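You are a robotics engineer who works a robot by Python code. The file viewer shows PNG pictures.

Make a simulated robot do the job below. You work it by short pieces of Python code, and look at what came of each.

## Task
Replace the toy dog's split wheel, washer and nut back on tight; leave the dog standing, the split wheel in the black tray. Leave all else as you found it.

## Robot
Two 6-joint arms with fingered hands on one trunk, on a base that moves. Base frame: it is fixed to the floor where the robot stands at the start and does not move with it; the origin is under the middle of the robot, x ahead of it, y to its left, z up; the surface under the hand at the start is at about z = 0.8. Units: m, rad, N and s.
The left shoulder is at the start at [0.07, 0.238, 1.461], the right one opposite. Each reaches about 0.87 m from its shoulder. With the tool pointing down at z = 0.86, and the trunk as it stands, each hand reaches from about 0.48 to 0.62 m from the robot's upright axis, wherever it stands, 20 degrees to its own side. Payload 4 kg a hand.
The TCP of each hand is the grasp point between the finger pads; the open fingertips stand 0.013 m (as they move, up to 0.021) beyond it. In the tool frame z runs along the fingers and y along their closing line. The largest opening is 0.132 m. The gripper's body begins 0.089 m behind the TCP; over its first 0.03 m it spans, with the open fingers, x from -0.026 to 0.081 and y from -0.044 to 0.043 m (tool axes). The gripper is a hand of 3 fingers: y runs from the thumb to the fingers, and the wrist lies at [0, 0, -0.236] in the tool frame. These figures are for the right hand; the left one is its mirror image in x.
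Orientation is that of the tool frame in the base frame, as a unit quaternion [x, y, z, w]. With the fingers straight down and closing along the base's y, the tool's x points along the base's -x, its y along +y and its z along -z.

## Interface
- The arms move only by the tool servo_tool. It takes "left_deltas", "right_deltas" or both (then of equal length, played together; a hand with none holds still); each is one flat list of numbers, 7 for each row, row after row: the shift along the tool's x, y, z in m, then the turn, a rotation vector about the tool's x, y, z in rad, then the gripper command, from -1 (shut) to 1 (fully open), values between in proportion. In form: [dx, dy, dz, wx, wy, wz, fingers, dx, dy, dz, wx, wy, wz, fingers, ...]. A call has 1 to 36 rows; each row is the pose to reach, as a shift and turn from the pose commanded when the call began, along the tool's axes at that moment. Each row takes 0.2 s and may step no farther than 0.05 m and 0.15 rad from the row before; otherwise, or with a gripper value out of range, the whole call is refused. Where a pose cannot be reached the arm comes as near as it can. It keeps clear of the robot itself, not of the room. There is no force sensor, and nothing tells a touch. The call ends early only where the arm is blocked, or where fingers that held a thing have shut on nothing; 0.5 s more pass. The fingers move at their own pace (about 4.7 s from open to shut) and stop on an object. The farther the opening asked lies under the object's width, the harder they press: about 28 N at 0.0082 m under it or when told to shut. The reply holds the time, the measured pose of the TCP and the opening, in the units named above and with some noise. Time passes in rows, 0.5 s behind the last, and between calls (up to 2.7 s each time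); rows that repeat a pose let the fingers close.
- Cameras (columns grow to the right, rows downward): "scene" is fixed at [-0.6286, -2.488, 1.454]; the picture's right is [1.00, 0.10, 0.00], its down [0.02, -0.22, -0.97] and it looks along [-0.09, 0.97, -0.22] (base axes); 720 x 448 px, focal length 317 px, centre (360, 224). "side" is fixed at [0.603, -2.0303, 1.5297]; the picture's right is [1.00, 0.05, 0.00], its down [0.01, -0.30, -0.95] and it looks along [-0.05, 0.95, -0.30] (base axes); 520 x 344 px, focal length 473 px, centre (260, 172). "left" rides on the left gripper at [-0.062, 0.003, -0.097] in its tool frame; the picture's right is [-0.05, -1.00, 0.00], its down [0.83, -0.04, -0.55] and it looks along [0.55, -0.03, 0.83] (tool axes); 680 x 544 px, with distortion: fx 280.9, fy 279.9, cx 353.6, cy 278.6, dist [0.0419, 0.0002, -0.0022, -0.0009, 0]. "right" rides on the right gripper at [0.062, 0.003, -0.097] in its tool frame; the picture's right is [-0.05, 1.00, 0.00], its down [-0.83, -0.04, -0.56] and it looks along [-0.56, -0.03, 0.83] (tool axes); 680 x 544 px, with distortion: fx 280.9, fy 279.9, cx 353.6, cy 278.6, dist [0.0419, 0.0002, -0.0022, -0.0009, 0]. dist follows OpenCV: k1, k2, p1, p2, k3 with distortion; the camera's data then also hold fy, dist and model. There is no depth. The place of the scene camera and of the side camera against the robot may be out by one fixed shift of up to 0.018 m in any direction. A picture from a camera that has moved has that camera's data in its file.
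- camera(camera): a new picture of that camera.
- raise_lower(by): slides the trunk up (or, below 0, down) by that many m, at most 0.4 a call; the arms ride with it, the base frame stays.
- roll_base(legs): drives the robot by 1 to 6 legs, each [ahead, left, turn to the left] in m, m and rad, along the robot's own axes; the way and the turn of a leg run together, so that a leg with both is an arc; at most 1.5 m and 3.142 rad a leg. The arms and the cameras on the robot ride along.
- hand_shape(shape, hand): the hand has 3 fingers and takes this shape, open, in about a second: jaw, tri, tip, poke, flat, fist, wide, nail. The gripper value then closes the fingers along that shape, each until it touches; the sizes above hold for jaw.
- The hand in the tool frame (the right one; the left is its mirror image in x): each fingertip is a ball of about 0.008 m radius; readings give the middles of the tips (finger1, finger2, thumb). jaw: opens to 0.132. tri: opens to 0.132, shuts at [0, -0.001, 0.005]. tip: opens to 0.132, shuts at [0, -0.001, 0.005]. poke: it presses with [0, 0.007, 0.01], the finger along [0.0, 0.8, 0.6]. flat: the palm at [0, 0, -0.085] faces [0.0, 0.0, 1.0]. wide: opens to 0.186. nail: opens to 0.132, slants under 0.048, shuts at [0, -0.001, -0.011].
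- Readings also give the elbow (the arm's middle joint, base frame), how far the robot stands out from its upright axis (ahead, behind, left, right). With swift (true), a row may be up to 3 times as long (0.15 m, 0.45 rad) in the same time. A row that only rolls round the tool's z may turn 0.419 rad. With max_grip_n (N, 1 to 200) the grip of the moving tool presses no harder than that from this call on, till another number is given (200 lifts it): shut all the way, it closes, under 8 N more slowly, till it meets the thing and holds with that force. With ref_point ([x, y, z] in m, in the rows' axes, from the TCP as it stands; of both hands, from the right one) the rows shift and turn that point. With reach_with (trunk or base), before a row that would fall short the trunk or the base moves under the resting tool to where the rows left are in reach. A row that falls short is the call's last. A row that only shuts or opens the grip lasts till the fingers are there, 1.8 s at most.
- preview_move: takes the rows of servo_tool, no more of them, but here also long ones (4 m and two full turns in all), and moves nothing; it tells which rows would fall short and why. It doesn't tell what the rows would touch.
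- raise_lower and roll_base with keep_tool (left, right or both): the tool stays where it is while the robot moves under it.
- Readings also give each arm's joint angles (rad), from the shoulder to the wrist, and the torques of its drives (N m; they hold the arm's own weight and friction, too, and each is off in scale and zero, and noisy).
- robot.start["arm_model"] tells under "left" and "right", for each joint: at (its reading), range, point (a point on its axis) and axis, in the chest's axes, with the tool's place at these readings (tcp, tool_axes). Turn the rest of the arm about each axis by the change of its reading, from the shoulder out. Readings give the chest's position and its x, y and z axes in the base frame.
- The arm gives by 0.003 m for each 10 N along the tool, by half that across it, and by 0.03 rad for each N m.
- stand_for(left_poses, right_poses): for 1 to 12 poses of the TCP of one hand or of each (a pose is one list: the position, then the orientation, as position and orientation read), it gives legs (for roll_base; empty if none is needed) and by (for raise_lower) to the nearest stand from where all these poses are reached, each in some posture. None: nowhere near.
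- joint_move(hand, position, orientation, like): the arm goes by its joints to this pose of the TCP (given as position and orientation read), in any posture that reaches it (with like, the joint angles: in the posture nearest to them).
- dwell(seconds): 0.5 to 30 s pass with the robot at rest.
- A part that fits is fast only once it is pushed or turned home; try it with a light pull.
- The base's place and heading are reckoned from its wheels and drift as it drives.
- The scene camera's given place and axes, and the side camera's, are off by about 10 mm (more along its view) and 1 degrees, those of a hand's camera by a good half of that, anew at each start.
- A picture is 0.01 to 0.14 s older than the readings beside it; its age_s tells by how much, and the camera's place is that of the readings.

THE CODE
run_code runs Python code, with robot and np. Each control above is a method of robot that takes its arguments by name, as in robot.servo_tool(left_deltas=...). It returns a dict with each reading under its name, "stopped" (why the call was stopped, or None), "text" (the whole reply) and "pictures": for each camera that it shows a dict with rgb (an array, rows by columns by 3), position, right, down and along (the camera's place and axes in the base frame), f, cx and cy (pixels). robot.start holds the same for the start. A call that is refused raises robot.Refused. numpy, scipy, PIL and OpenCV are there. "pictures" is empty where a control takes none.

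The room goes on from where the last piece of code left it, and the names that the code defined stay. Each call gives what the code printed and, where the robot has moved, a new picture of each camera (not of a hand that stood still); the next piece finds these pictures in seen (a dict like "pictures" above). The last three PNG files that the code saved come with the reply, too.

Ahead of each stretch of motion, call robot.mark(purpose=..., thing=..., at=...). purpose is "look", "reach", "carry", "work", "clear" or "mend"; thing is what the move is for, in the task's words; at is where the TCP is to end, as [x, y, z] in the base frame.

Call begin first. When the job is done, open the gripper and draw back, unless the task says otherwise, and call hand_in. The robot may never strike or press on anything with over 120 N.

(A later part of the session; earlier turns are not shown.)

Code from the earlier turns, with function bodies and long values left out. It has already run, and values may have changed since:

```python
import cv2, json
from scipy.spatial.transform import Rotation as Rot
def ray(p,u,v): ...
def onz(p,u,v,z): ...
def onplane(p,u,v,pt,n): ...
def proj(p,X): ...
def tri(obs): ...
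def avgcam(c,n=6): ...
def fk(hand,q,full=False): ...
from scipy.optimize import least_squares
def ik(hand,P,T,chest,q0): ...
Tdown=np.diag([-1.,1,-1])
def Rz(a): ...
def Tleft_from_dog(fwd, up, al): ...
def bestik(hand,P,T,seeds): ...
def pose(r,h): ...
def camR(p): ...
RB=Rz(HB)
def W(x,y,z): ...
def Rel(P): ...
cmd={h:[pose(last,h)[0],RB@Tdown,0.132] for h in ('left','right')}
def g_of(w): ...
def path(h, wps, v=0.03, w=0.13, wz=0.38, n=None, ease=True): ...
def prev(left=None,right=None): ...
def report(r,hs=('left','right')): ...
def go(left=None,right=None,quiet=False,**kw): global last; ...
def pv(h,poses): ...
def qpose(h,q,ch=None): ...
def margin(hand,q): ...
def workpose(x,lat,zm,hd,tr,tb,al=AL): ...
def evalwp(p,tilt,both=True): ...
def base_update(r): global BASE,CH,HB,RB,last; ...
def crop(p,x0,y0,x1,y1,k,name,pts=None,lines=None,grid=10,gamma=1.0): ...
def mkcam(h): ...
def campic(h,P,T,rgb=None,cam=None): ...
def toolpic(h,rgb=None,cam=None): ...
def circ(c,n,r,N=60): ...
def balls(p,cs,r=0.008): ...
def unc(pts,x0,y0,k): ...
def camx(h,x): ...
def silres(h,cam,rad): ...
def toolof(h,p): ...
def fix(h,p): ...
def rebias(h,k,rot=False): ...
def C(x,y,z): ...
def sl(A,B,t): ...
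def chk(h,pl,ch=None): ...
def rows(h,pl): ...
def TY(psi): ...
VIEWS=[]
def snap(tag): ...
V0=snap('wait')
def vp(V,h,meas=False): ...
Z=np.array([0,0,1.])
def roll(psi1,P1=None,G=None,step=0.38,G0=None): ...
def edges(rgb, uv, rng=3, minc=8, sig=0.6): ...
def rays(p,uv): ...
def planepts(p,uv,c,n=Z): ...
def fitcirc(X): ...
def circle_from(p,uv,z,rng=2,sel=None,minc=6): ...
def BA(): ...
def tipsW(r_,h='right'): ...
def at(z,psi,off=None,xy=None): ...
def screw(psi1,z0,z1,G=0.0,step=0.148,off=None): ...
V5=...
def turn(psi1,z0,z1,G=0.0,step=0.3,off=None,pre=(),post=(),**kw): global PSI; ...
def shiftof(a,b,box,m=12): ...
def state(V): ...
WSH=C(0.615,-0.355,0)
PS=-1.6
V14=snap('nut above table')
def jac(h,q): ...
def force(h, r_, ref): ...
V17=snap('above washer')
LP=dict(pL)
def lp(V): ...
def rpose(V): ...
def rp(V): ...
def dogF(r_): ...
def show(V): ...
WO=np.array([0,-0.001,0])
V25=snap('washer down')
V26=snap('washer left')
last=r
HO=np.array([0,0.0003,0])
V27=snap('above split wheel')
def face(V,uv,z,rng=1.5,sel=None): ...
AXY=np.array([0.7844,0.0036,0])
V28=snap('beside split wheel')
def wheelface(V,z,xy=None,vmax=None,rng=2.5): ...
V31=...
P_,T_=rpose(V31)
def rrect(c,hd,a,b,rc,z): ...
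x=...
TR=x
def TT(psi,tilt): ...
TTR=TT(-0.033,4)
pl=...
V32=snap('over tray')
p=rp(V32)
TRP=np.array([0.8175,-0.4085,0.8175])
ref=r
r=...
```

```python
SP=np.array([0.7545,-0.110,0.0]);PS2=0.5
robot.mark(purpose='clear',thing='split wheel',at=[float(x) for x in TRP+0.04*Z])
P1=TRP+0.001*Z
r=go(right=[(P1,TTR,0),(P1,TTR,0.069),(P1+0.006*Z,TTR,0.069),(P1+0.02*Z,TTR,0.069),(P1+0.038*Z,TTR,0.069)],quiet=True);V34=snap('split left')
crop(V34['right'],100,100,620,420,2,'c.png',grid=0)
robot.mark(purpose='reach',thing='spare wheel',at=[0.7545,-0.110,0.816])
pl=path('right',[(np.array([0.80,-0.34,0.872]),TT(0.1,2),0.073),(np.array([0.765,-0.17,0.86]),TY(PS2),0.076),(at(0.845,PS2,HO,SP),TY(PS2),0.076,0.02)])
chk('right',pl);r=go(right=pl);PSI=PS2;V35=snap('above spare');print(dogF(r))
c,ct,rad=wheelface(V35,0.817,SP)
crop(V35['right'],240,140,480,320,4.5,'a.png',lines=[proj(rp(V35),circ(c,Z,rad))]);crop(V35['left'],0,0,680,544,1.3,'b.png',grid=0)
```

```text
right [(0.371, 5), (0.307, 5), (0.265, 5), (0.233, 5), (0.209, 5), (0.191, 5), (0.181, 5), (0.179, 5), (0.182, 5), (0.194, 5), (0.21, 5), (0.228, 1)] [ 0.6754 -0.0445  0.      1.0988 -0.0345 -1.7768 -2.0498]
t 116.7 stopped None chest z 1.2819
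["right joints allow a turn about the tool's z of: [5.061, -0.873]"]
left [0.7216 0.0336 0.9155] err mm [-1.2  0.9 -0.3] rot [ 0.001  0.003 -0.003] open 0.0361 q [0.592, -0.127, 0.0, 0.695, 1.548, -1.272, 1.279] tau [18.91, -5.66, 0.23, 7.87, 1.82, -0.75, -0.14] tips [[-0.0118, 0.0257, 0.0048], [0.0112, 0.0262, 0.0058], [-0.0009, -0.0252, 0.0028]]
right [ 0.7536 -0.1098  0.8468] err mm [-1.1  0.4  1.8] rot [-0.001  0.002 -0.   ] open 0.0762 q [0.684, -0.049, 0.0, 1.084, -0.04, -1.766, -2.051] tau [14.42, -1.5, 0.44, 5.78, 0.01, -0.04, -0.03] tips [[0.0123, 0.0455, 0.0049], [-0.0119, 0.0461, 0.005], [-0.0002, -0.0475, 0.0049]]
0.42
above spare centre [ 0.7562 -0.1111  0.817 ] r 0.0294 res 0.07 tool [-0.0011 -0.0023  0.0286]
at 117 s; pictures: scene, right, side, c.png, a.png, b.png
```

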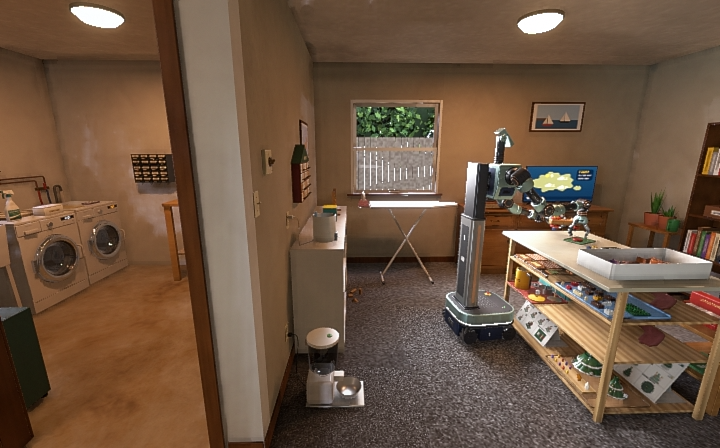

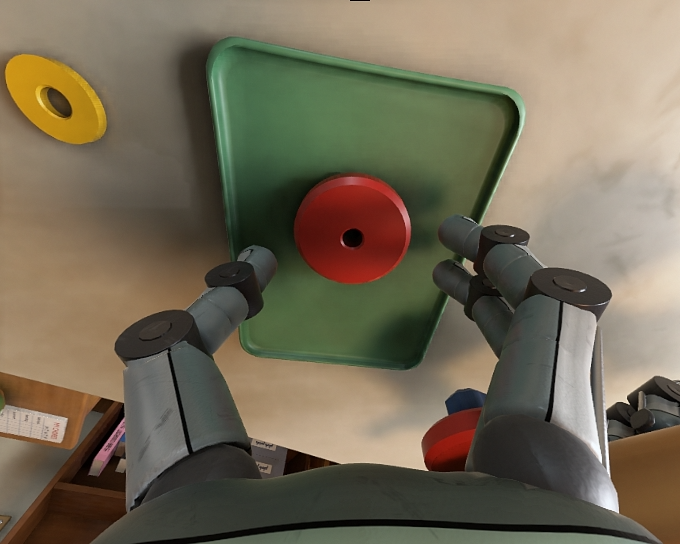

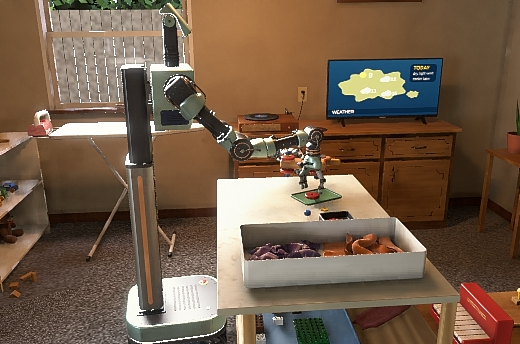

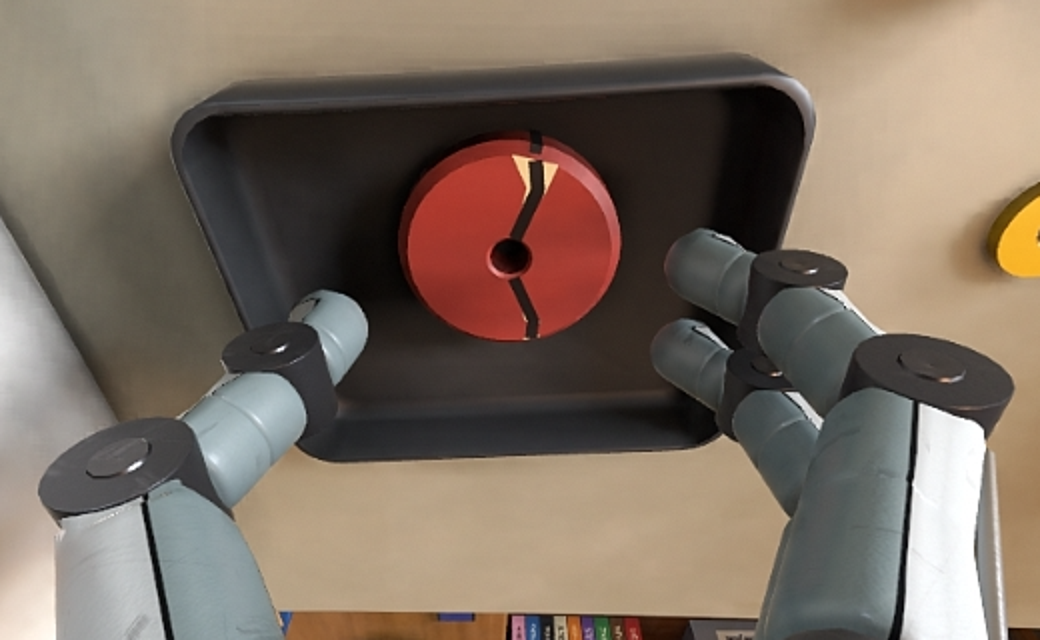

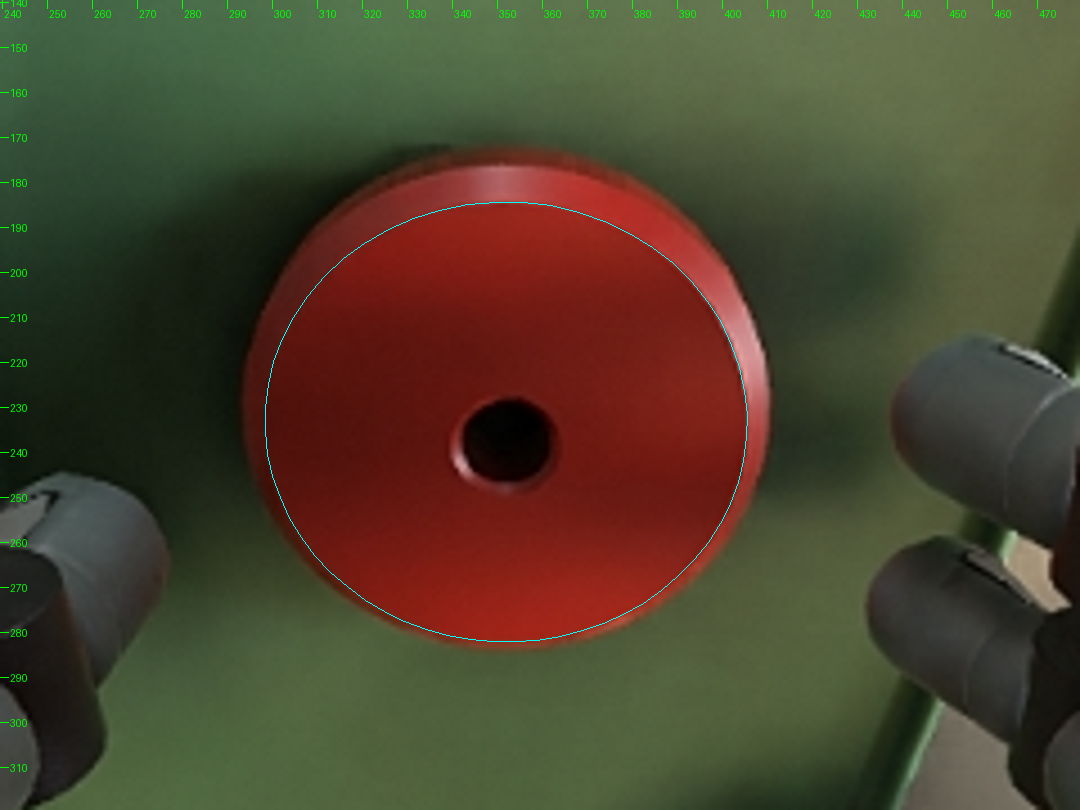

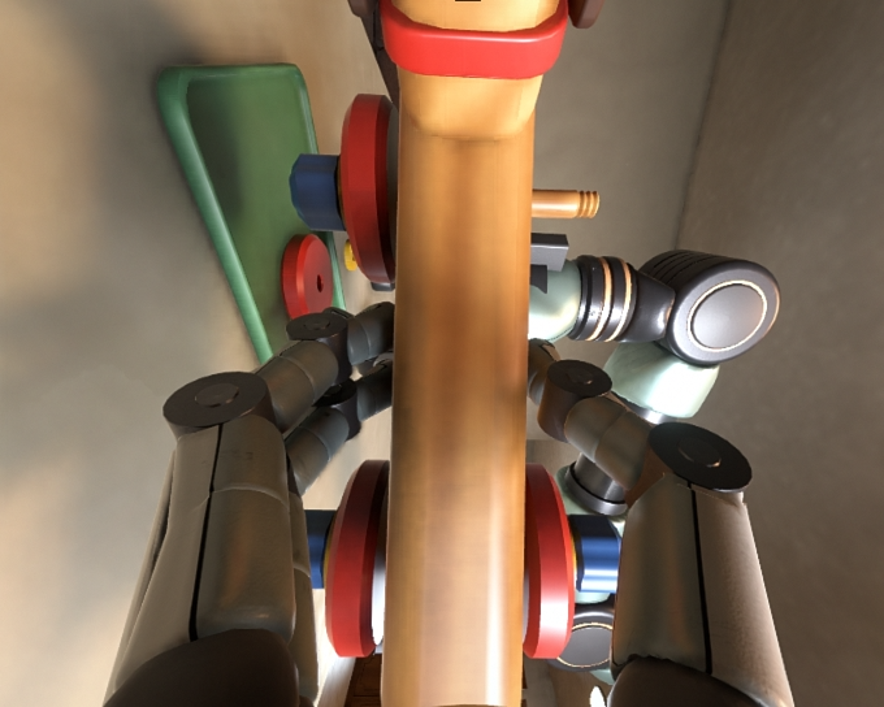

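```python
SP=np.array([0.7559,-0.1115,0])
ref=last
r=go(right=path('right',[(at(0.827,PS2,HO,SP),None,0.075,0.01),(at(0.8188,PS2,HO,SP),None,0.075,0.004)]),quiet=True);print(r['right_position'],force('right',r,ref));V36=snap('beside spare')
c,ct,rad=wheelface(V36,0.8184,SP)
crop(V36['right'],240,160,480,340,4.5,'a.png',lines=[proj(rp(V36),circ(c,Z,rad))])
```

```text
[0.7557, -0.1107, 0.8193] [0.0952 0.3559 0.1721]
beside spare centre [ 0.7555 -0.111   0.8184] r 0.0291 res 0.05 tool [-0.0001  0.0004  0.0004]
at 118 s; pictures: scene, right, side, a.png
```

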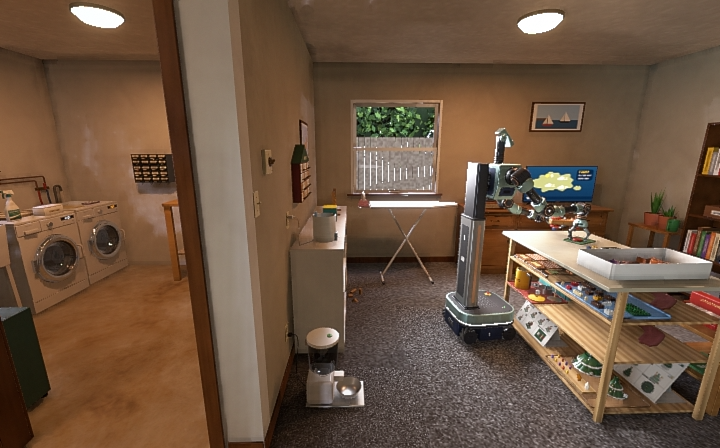

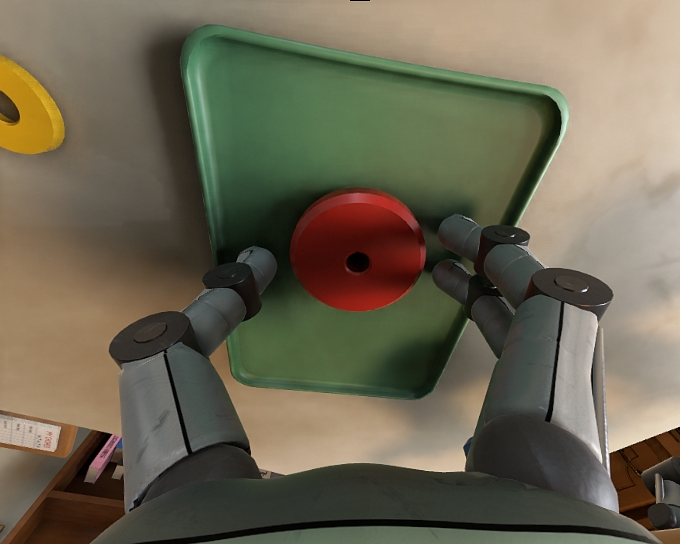

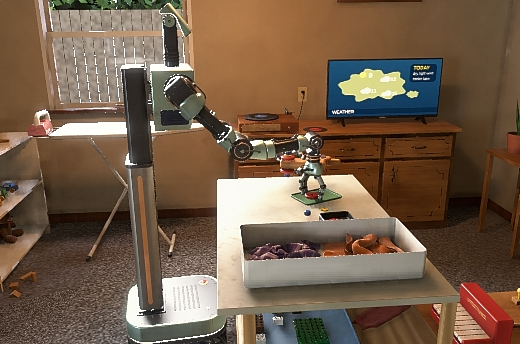

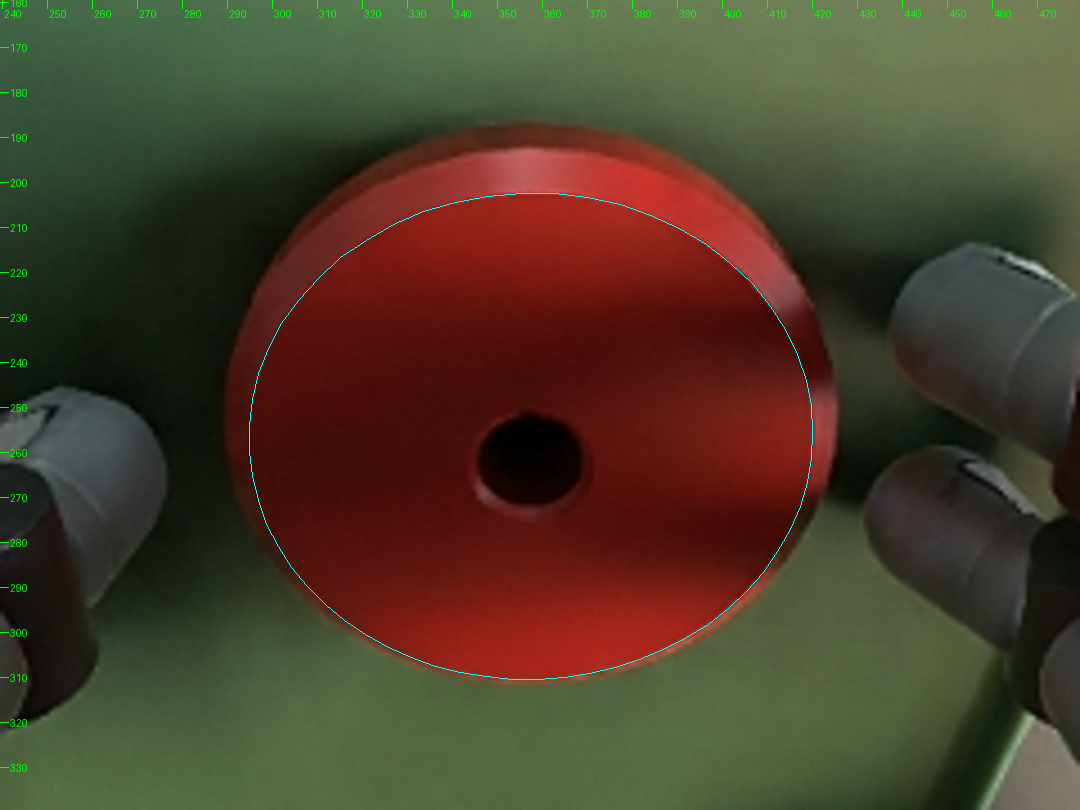

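```python
P1=at(0.818,PS2,HO,SP)
r=go(right=[(P1,TY(PS2),0.0)]*3,quiet=True);print(r['right_opening'],force('right',r,ref));V37=snap('spare gripped')
assert 0.054<r['right_opening']<0.06
robot.mark(purpose='carry',thing='spare wheel',at=[float(x) for x in at(0.951,PS,HO)])
pl=path('right',[(P1+0.016*Z,TY(PS2),0,0.008),(C(0.635,-0.275,-0.39),TY(0.0),0,0.025),(C(0.672,-0.255,-0.305),TY(-0.85),0,0.025),(C(0.673,-0.16,-0.288),TY(PS),0,0.02),(at(0.989,PS,HO),TY(PS),0,0.014)])
print(len(pl));chk('right',pl)
print('distance to front axle',[(round(float(np.linalg.norm((P_-AXY)[:2])),3),round(float(P_[2]),3)) for P_,_,_ in pl])
r=go(right=pl);PSI=PS;V38=snap('spare above axle');print(dogF(r));state(V38)
c,ct,rad=wheelface(V38,0.9895)
crop(V38['right'],240,160,480,340,4.5,'a.png',lines=[proj(rp(V38),circ(c,Z,rad))]);crop(V38['left'],380,20,600,280,4,'b.png')
```

```text
0.0563 [-0.005   0.3011 -0.6904]
22
right [(0.232, 1), (0.232, 1), (0.236, 5), (0.21, 5), (0.191, 5), (0.175, 5), (0.159, 5), (0.145, 5), (0.132, 5), (0.123, 5), (0.116, 5), (0.112, 5), (0.107, 5), (0.102, 5), (0.097, 5), (0.094, 5), (0.095, 5), (0.098, 5), (0.104, 5), (0.109, 5), (0.116, 5), (0.123, 5)] [ 1.0798 -0.2242  0.      0.7936 -0.1089 -1.8841  0.1943]
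distance to front axle [(0.119, 0.825), (0.119, 0.834), (0.126, 0.846), (0.143, 0.862), (0.161, 0.878), (0.168, 0.893), (0.168, 0.908), (0.166, 0.924), (0.163, 0.939), (0.159, 0.953), (0.154, 0.965), (0.149, 0.974), (0.141, 0.979), (0.129, 0.984), (0.112, 0.988), (0.093, 0.991), (0.073, 0.993), (0.056, 0.994), (0.041, 0.994), (0.027, 0.993), (0.013, 0.992), (0.0, 0.989)]
t 125.6 stopped None chest z 1.2819
["right joints allow a turn about the tool's z of: [2.793, -3.142]"]
left [0.7217 0.0337 0.9154] err mm [-1.1  1.  -0.4] rot [-0.001  0.004 -0.001] open 0.0357 q [0.59, -0.127, 0.0, 0.698, 1.546, -1.272, 1.279] tau [18.97, -5.73, 0.18, 7.98, 1.78, -0.73, -0.12] tips [[-0.012, 0.0273, 0.0043], [0.0112, 0.0262, 0.0058], [0.0003, -0.0239, 0.0033]]
right [0.7833 0.0038 0.9893] err mm [-0.8  0.3  0.3] rot [-0.002  0.001  0.003] open 0.0563 q [1.087, -0.225, 0.0, 0.778, -0.112, -1.873, 0.192] tau [16.57, -2.51, 0.3, 6.39, -0.13, -0.08, -0.05] tips [[0.0118, 0.0371, 0.0046], [-0.0116, 0.0358, 0.0051], [0.0002, -0.0368, 0.0048]]
0.49
spare above axle collar [-0.04 -0.04  1.  ] low wheel [-0.25  0.12  0.79] rear [ 1.09 -0.53  0.99] nut u max None
spare above axle centre [0.7839 0.0037 0.9895] r 0.0292 res 0.06 tool [ 0.0001  0.0004 -0.0006]
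at 126 s; pictures: scene, right, side, a.png, b.png
```

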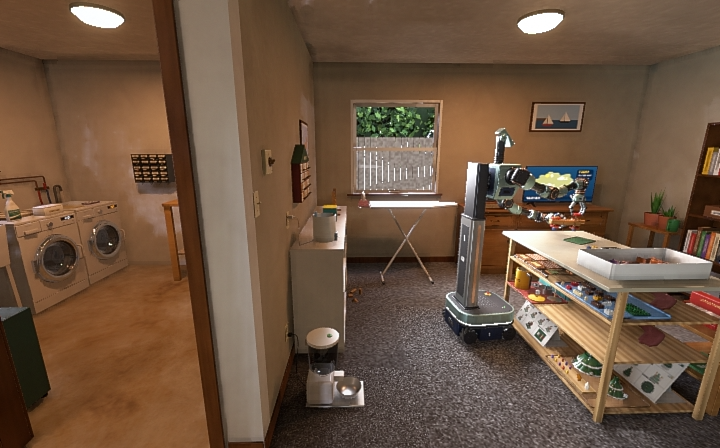

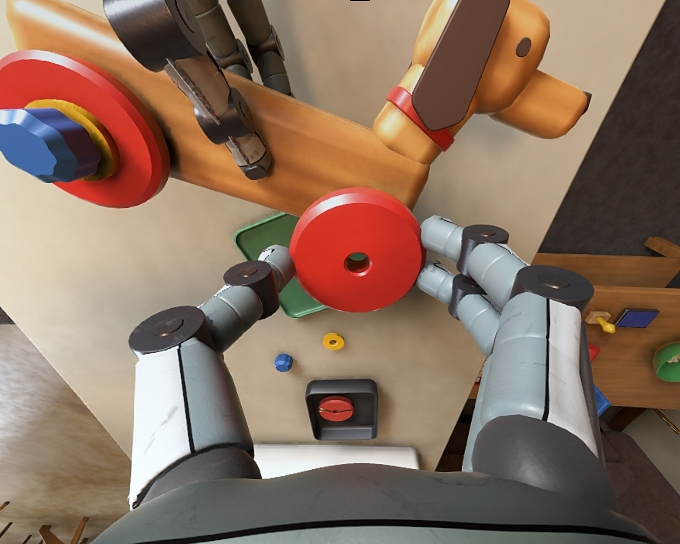

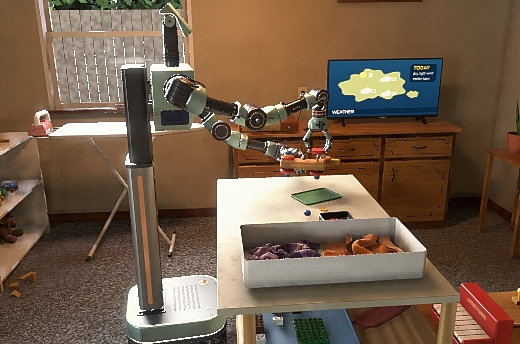

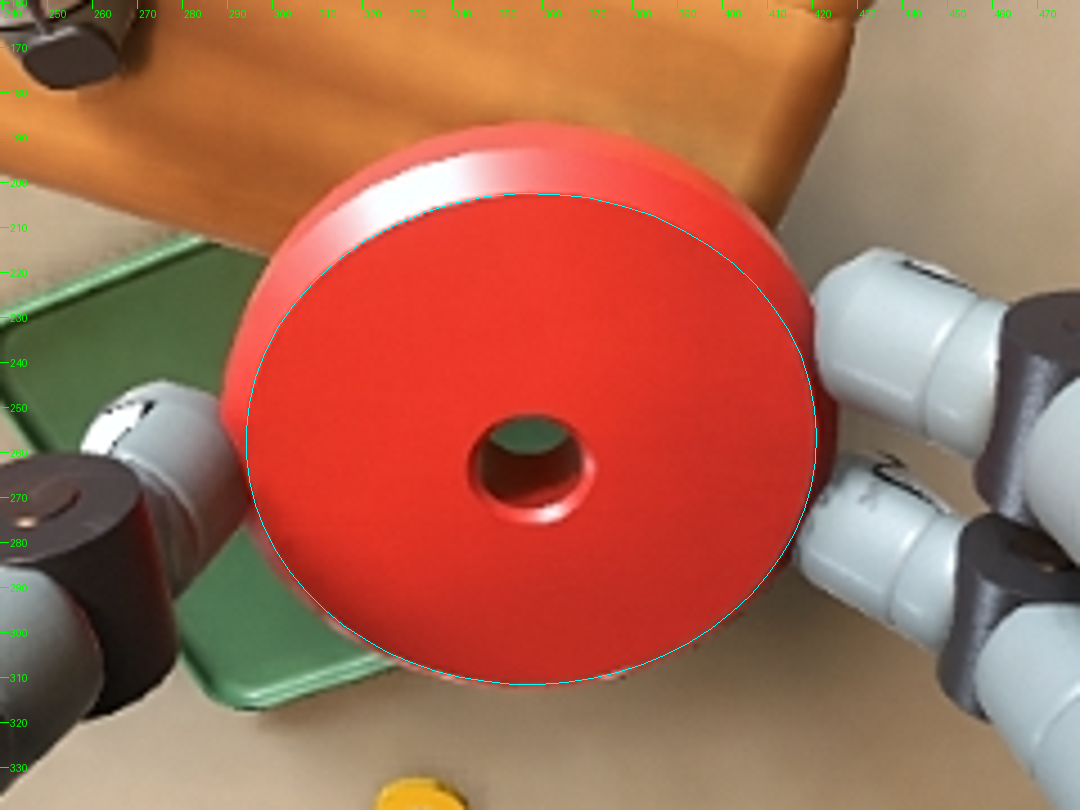

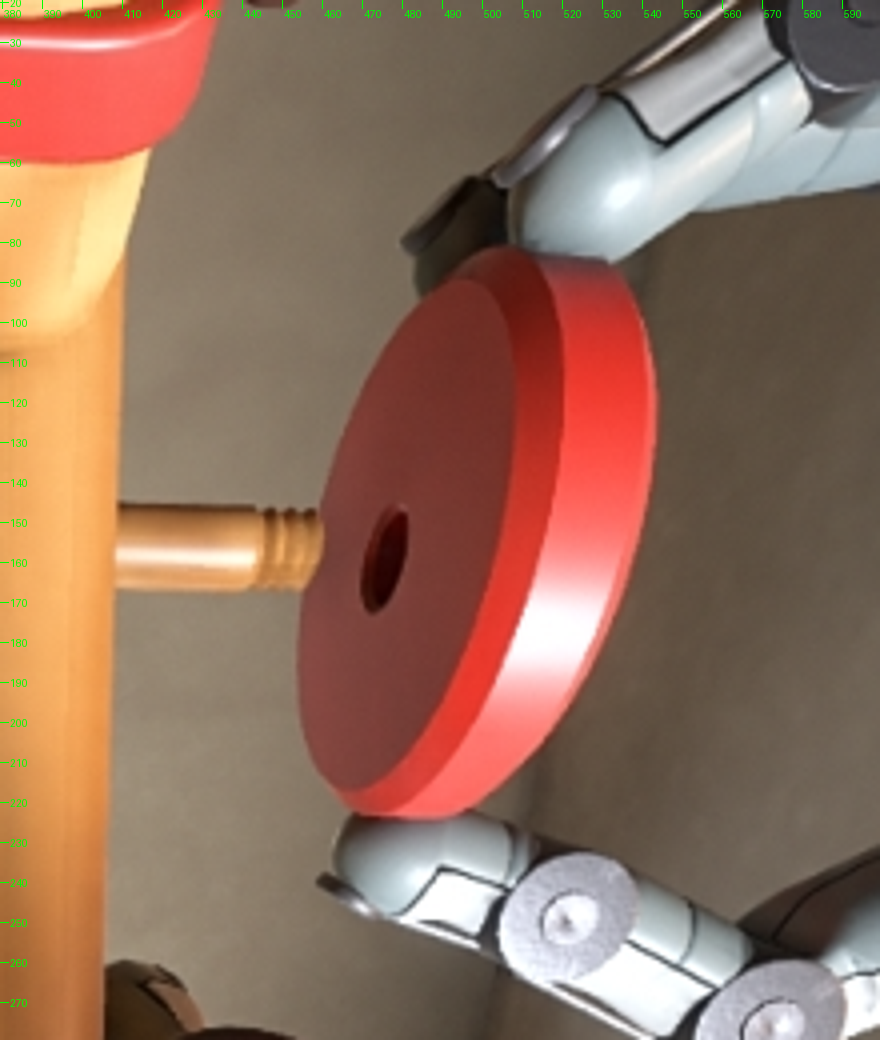

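```python
# dog landmarks as seen in V27 (known heights), tracked into a later view to give the axle in the tool frame
def dog_in_tool(V,Vr=V27,ctr=np.array([-0.0013,0.0002,0.0362])):
    tp=toolpic('right');g=lambda im:cv2.GaussianBlur(cv2.cvtColor(im,cv2.COLOR_RGB2GRAY),(0,0),0.7)
    F=[((427,167),0.930),((254,179),0.948),((521,49),0.938),((443,149),0.925),((390,95),0.925),((375,128),0.928),((432,133),0.940),((207,128),0.957)]
    X=np.array([onplane(tp,u,v,[0,0,ctr[2]+0.951-z],Z) for (u,v),z in F]);uv0=np.array([f[0] for f in F],np.float32)
    d0=np.array([0,0,V['cmd']['right'][0][2]-Vr['cmd']['right'][0][2]])
    uv1,st,err=cv2.calcOpticalFlowPyrLK(g(Vr['right']['rgb']),g(V['right']['rgb']),uv0,proj(tp,X+d0).astype(np.float32),winSize=(17,17),maxLevel=1,flags=cv2.OPTFLOW_USE_INITIAL_FLOW)
    r_=least_squares(lambda d:(proj(tp,(X-ctr)@Rz(d[3]).T+ctr+d[:3])-uv1).ravel(),np.r_[d0,0],loss='soft_l1',f_scale=0.4,x_scale=0.001)
    print(V['tag'],'axle in tool',ctr+r_.x[:3],'res px',abs(r_.fun).mean().round(2));return ctr+r_.x[:3]
for V in (V17,V31,V38): dog_in_tool(V)
tp=toolpic('right')
for V,uv in ((V27,unc([(530,428)],240,150,4.5)[0]),(V17,unc([(531,413)],240,150,4.5)[0]),(V28,unc([(540,558)],240,160,4.5)[0])):
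    print(V['tag'],'tip in tool',onplane(tp,*uv,[0,0,rpose(V)[0][2]-0.9665],Z))
def fit3(p,c0,rad,sel=None,its=(4,2,1.5)):
    x=np.r_[c0,0,0]
    for rng in its:
        n=np.array([x[3],x[4],1.]);E=edges(p['rgb'],proj(p,circ(x[:3],n,rad,90)),rng,5)
        if sel: E=E[sel(E)]
        def f(x):
            q=proj(p,circ(x[:3],[x[3],x[4],1.],rad,360));t=np.gradient(q,axis=0);t/=np.linalg.norm(t,axis=1)[:,None]
            i=np.linalg.norm(E[:,None]-q[None],axis=2).argmin(1);d=E-q[i];return d[:,0]*t[i,1]-d[:,1]*t[i,0]
        r_=least_squares(f,x,loss='cauchy',f_scale=0.4,x_scale=[.001,.001,.001,.02,.02]);x=r_.x
    return x,np.median(abs(r_.fun))
Ls=[]
for V,z in ((V31,0.9703),(V38,0.975)):
    x,e=fit3(lp(V),[0.7828,0.0040,z],0.0291);print(V['tag'],'lower face',x,e)
print('axle line',[onplane(LP,u,v,[0.784,0.004,0],np.array([0,1.,0])) for u,v in ((410,156.1),(440,156.6),(457.5,156.7))])
crop(V38['left'],400,70,560,240,6,'b.png',lines=[proj(LP,circ(x[:3],[x[3],x[4],1],0.0291))],pts=proj(LP,x[:3]))
```

```text
above washer axle in tool [0.0009 0.0001 0.0358] res px 0.42
split clear axle in tool [-0.0003  0.      0.0305] res px 0.35
spare above axle axle in tool [0.0003 0.0005 0.0373] res px 0.15
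above split wheel tip in tool [-0.0008  0.0005  0.0208]
above washer tip in tool [0.0011 0.0007 0.0209]
beside split wheel tip in tool [ 0.0011  0.001  -0.0178]
split clear lower face [0.7834 0.0031 0.9712 0.0132 0.0036] 0.1175161382814618
spare above axle lower face [ 0.7841  0.0027  0.9763 -0.      0.0088] 0.11868668311835473
axle line [array([0.7839, 0.004 , 0.9422]), array([0.7843, 0.004 , 0.9575]), array([0.7847, 0.004 , 0.9665])]
at 126 s; pictures: b.png
```

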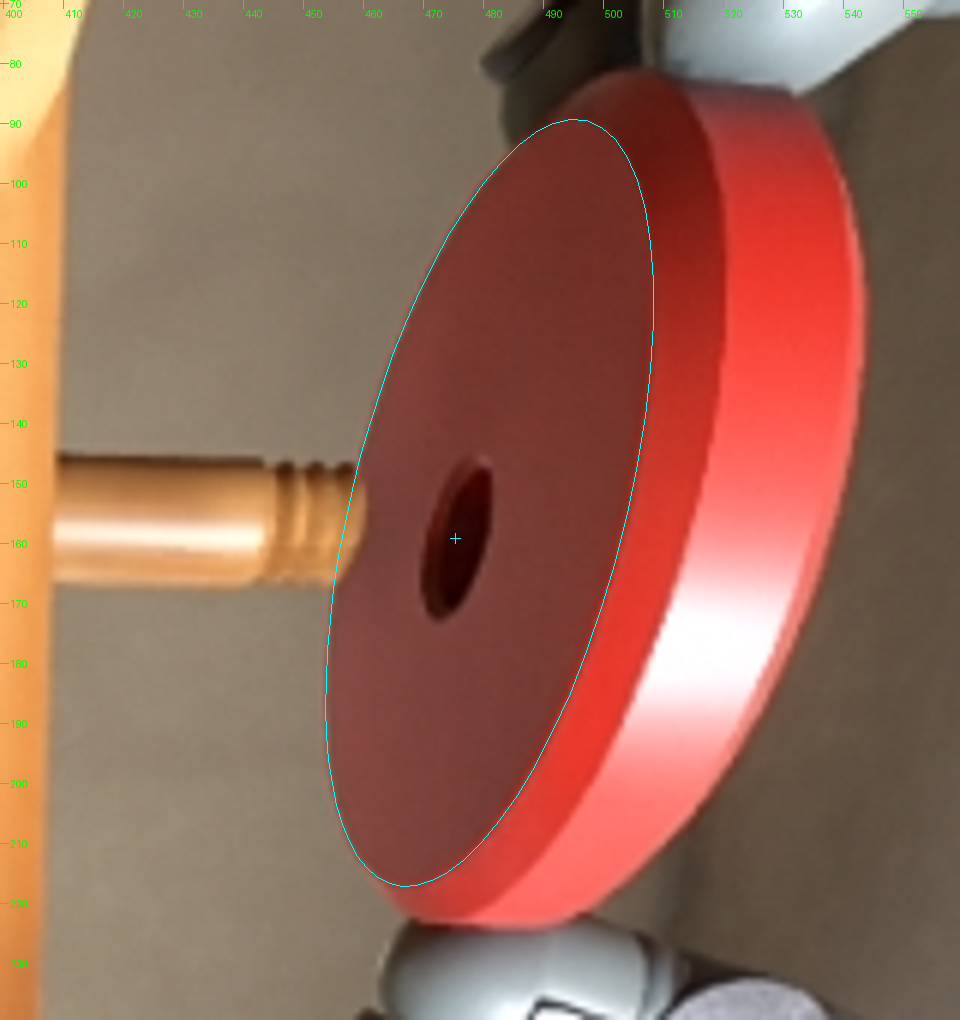

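```python
AT=AXY+[0.0005,0.0008,0]
r=go(right=[(at(z,PS,HO,AT),TY(PS),0) for z in (0.985,0.9815,0.979,0.977,0.975)],quiet=True);print(r['right_position'],dogF(r));V39=snap('spare entering');state(V39)
if dogF(r)>-0.5:
    r=go(right=[(at(z,PS,HO,AT+(AXY-AT)*t),TY(PS),0) for z,t in ((0.970,0.1),(0.964,0.25),(0.958,0.4),(0.954,0.5),(0.9515,0.5),(0.9503,0.5))]);print(dogF(r));V40=snap('spare seated');state(V40)
V=VIEWS[-1]
crop(V['right'],240,160,480,340,4.5,'a.png');crop(V['left'],380,20,600,280,4,'b.png');crop(V39['left'],380,20,600,280,4,'c.png')
```

```text
[0.7844, 0.0049, 0.975] 0.43
spare entering collar [-0.09 -0.1   1.  ] low wheel [-0.34 -0.07  0.79] rear [ 1.09 -0.7   0.99] nut u max None
t 128.6 stopped None chest z 1.2819
["right joints allow a turn about the tool's z of: [2.793, -3.142]"]
left [0.7215 0.0335 0.9153] err mm [-1.3  0.8 -0.5] rot [ 0.001  0.008 -0.001] open 0.0357 q [0.59, -0.127, 0.0, 0.698, 1.546, -1.272, 1.281] tau [19.57, -5.78, 0.22, 7.8, 1.92, -0.77, -0.18] tips [[-0.012, 0.0273, 0.0043], [0.0112, 0.0262, 0.0058], [0.0003, -0.0239, 0.0033]]
right [0.7847 0.0035 0.9498] err mm [ 0.3 -0.4 -0.5] rot [-0.003  0.003  0.006] open 0.0559 q [1.054, -0.222, 0.0, 0.717, -0.113, -1.78, 0.194] tau [17.07, -3.12, 0.21, 5.88, -0.06, 0.09, -0.03] tips [[0.0118, 0.0371, 0.0046], [-0.0116, 0.0358, 0.0051], [0.0002, -0.0368, 0.0048]]
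0.08
spare seated collar [-0.53 -0.12  0.98] low wheel [-0.62 -0.08  0.79] rear [ 1.24 -0.24  0.99] nut u max None
at 129 s; pictures: scene, right, side, a.png, b.png, c.png
```

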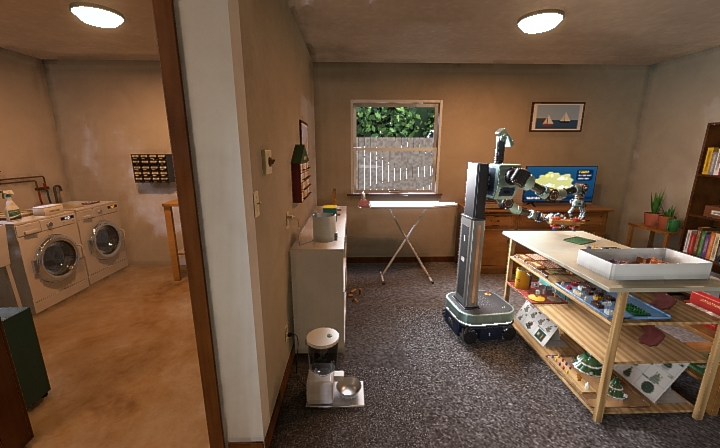

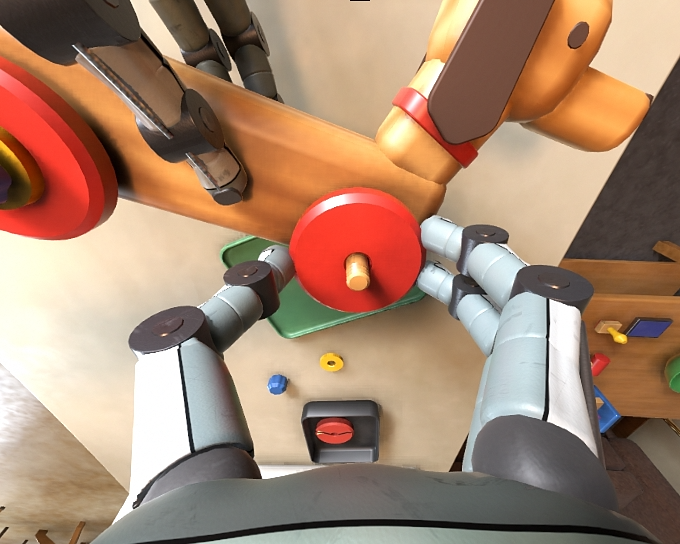

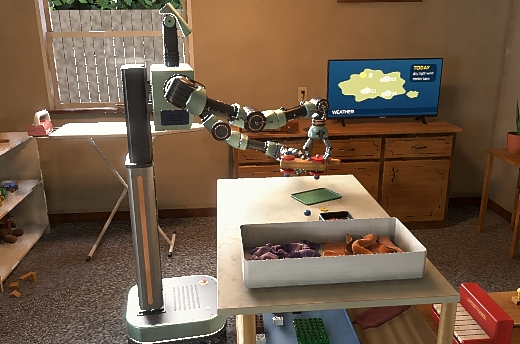

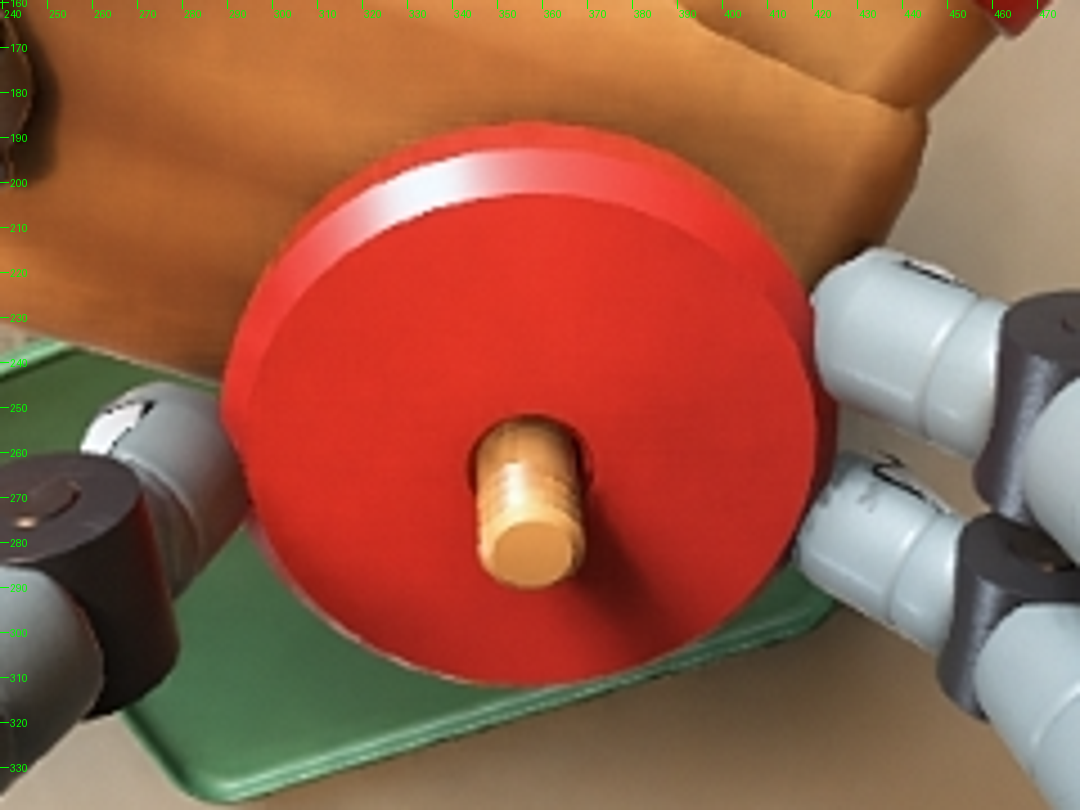

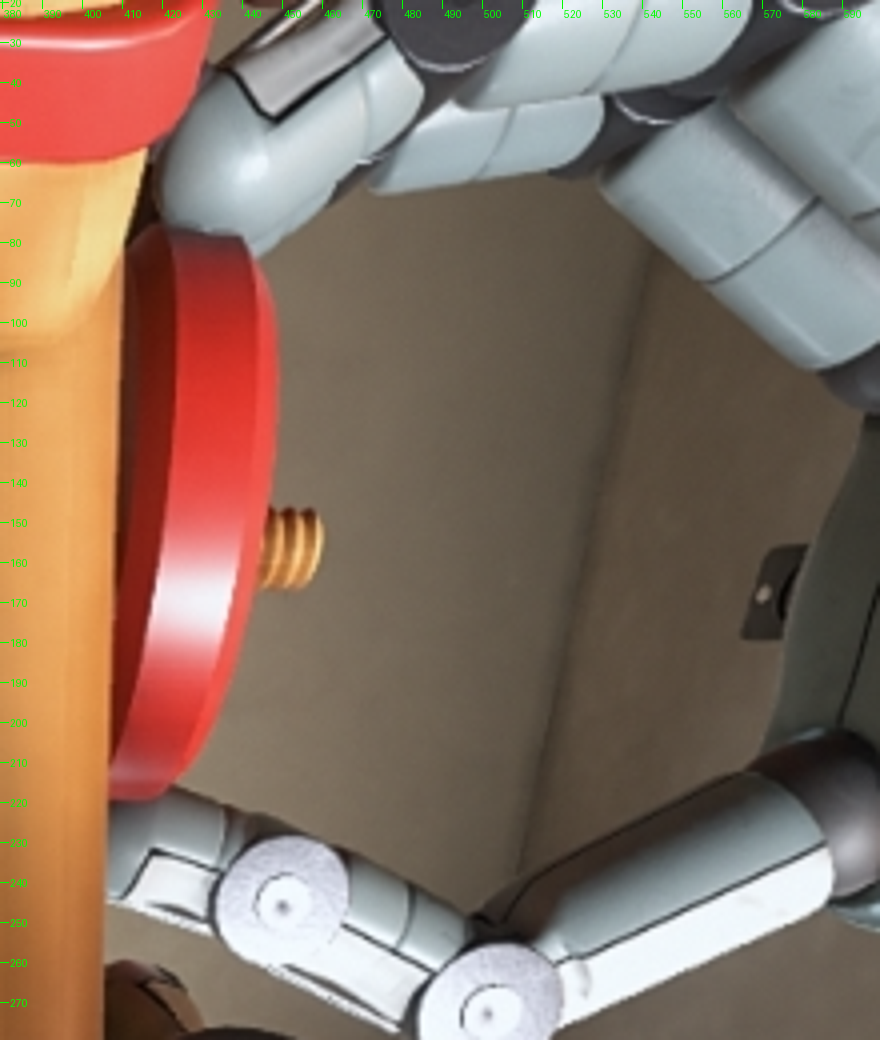

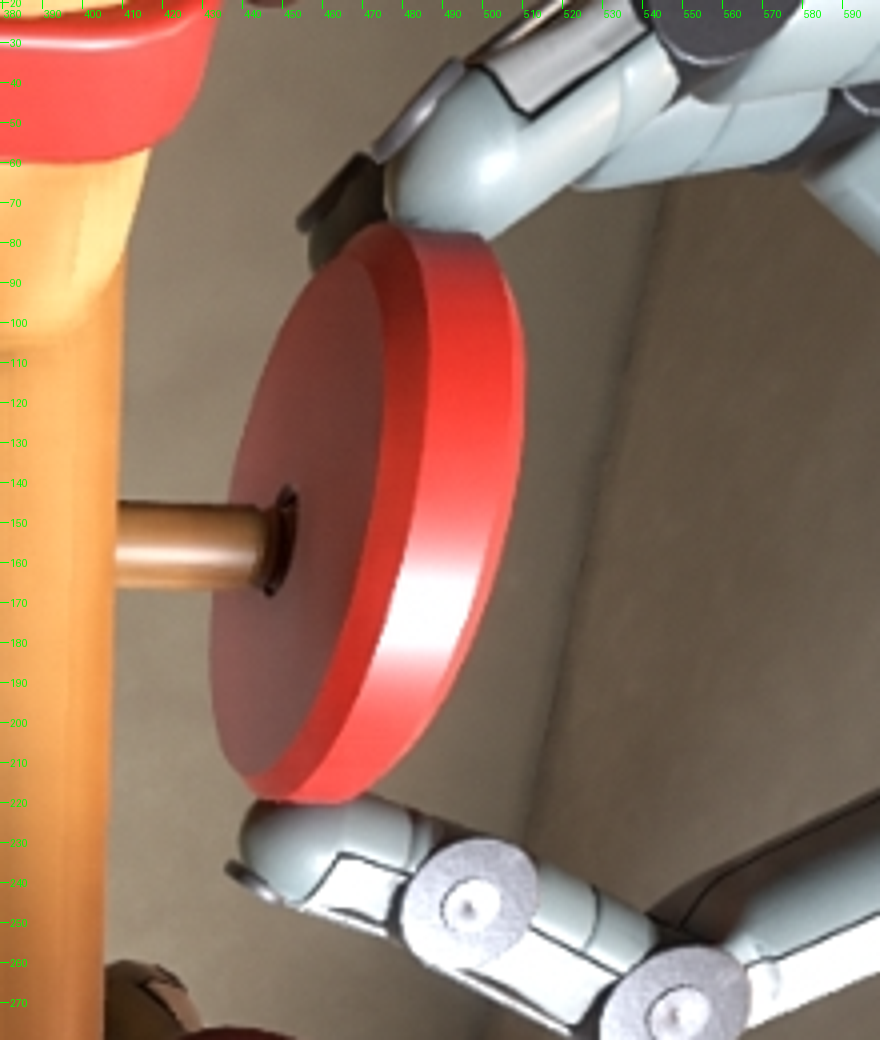

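```python
AM_=0.5*(AT+AXY)
r=go(right=[(at(0.949,PS,HO,AM_),TY(PS),0)],quiet=True);print('press',dogF(r))
robot.mark(purpose='clear',thing='spare wheel',at=[float(x) for x in at(0.988,PS,HO)])
r=go(right=[(at(0.9503,PS,HO,AM_),TY(PS),0),(at(0.9503,PS,HO,AM_),TY(PS),0.074)]+[(at(z,PS,HO,AM_),TY(PS),0.076) for z in (0.957,0.972,0.987)],quiet=True);V41=snap('spare on');print(dogF(r));state(V41)
c,ct,rad=wheelface(V41,0.951)
crop(V41['left'],380,20,600,280,4,'b.png');crop(V41['right'],240,150,480,330,4,'c.png')
robot.mark(purpose='reach',thing='washer',at=[float(x) for x in at(0.798,PS,WO,WSH)])
cw,_,_=face(V26,unc([(430,292),(520,209),(611,292),(520,375)],200,150,3.5),0.8055,1.0,lambda E:E[:,1]>222)
pl=path('right',[(C(0.672,-0.17,-0.294),TY(PS),0.08,0.022),(C(0.642,-0.30,-0.36),TY(PS),0.09),(at(0.865,PS,WO,WSH),TY(PS),0.1)])
chk('right',pl);r=go(right=pl,quiet=True)
r=robot.hand_shape(shape='nail',hand='right');last=r;cmd['right'][2]=0.132
WO=np.array([0,-0.0005,0])
pl=[(at(z,PS,WO,WSH),TY(PS),0.038) for z in np.linspace(0.865,0.835,13)[1:]]
r=go(right=pl,max_grip_n=5);V42=snap('above washer on table')
crop(V42['right'],240,150,480,330,4.5,'a.png')
```

```text
press -0.72
0.18
spare on collar [-0.53 -0.1   1.  ] low wheel [-0.64 -0.17  0.79] rear [ 1.15 -0.36  0.99] nut u max None
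spare on centre [0.7842 0.0042 0.951 ] r 0.0290 res 0.11 tool [-0.      0.0006  0.0364]
washer left centre [ 0.7918 -0.2475  0.8055] r 0.0161 res 0.05 tool [-0.0086 -0.0051  0.0508]
right [(0.129, 5), (0.122, 5), (0.098, 5), (0.076, 5), (0.07, 5), (0.079, 5), (0.101, 5), (0.13, 5), (0.16, 5), (0.193, 5), (0.233, 5)] [ 0.7362  0.2373  0.      1.0242  0.1794 -1.7737 -0.0956]
t 138.2 stopped None chest z 1.2815
["right joints allow a turn about the tool's z of: [2.967, -2.793]"]
left [0.7215 0.0329 0.9162] err mm [-1.3  0.2  0.4] rot [ 0.003  0.006 -0.   ] open 0.0357 q [0.592, -0.127, 0.0, 0.696, 1.546, -1.272, 1.279] tau [19.1, -5.81, 0.22, 7.91, 1.87, -0.73, -0.16] tips [[-0.012, 0.0273, 0.0043], [0.0112, 0.0262, 0.0058], [0.0003, -0.0239, 0.0033]]
right [ 0.7925 -0.2461  0.8348] err mm [-0.3  0.8 -0.2] rot [-0.003  0.003  0.006] open 0.0384 q [0.74, 0.222, 0.0, 0.925, 0.162, -1.676, -0.11] tau [14.64, 1.92, 0.38, 5.72, -0.15, 0.07, -0.04] tips [[0.0126, 0.0273, -0.0113], [-0.0125, 0.027, -0.0104], [0.0004, -0.0291, -0.0117]]
at 138 s; pictures: scene, right, side, b.png, c.png, a.png
```

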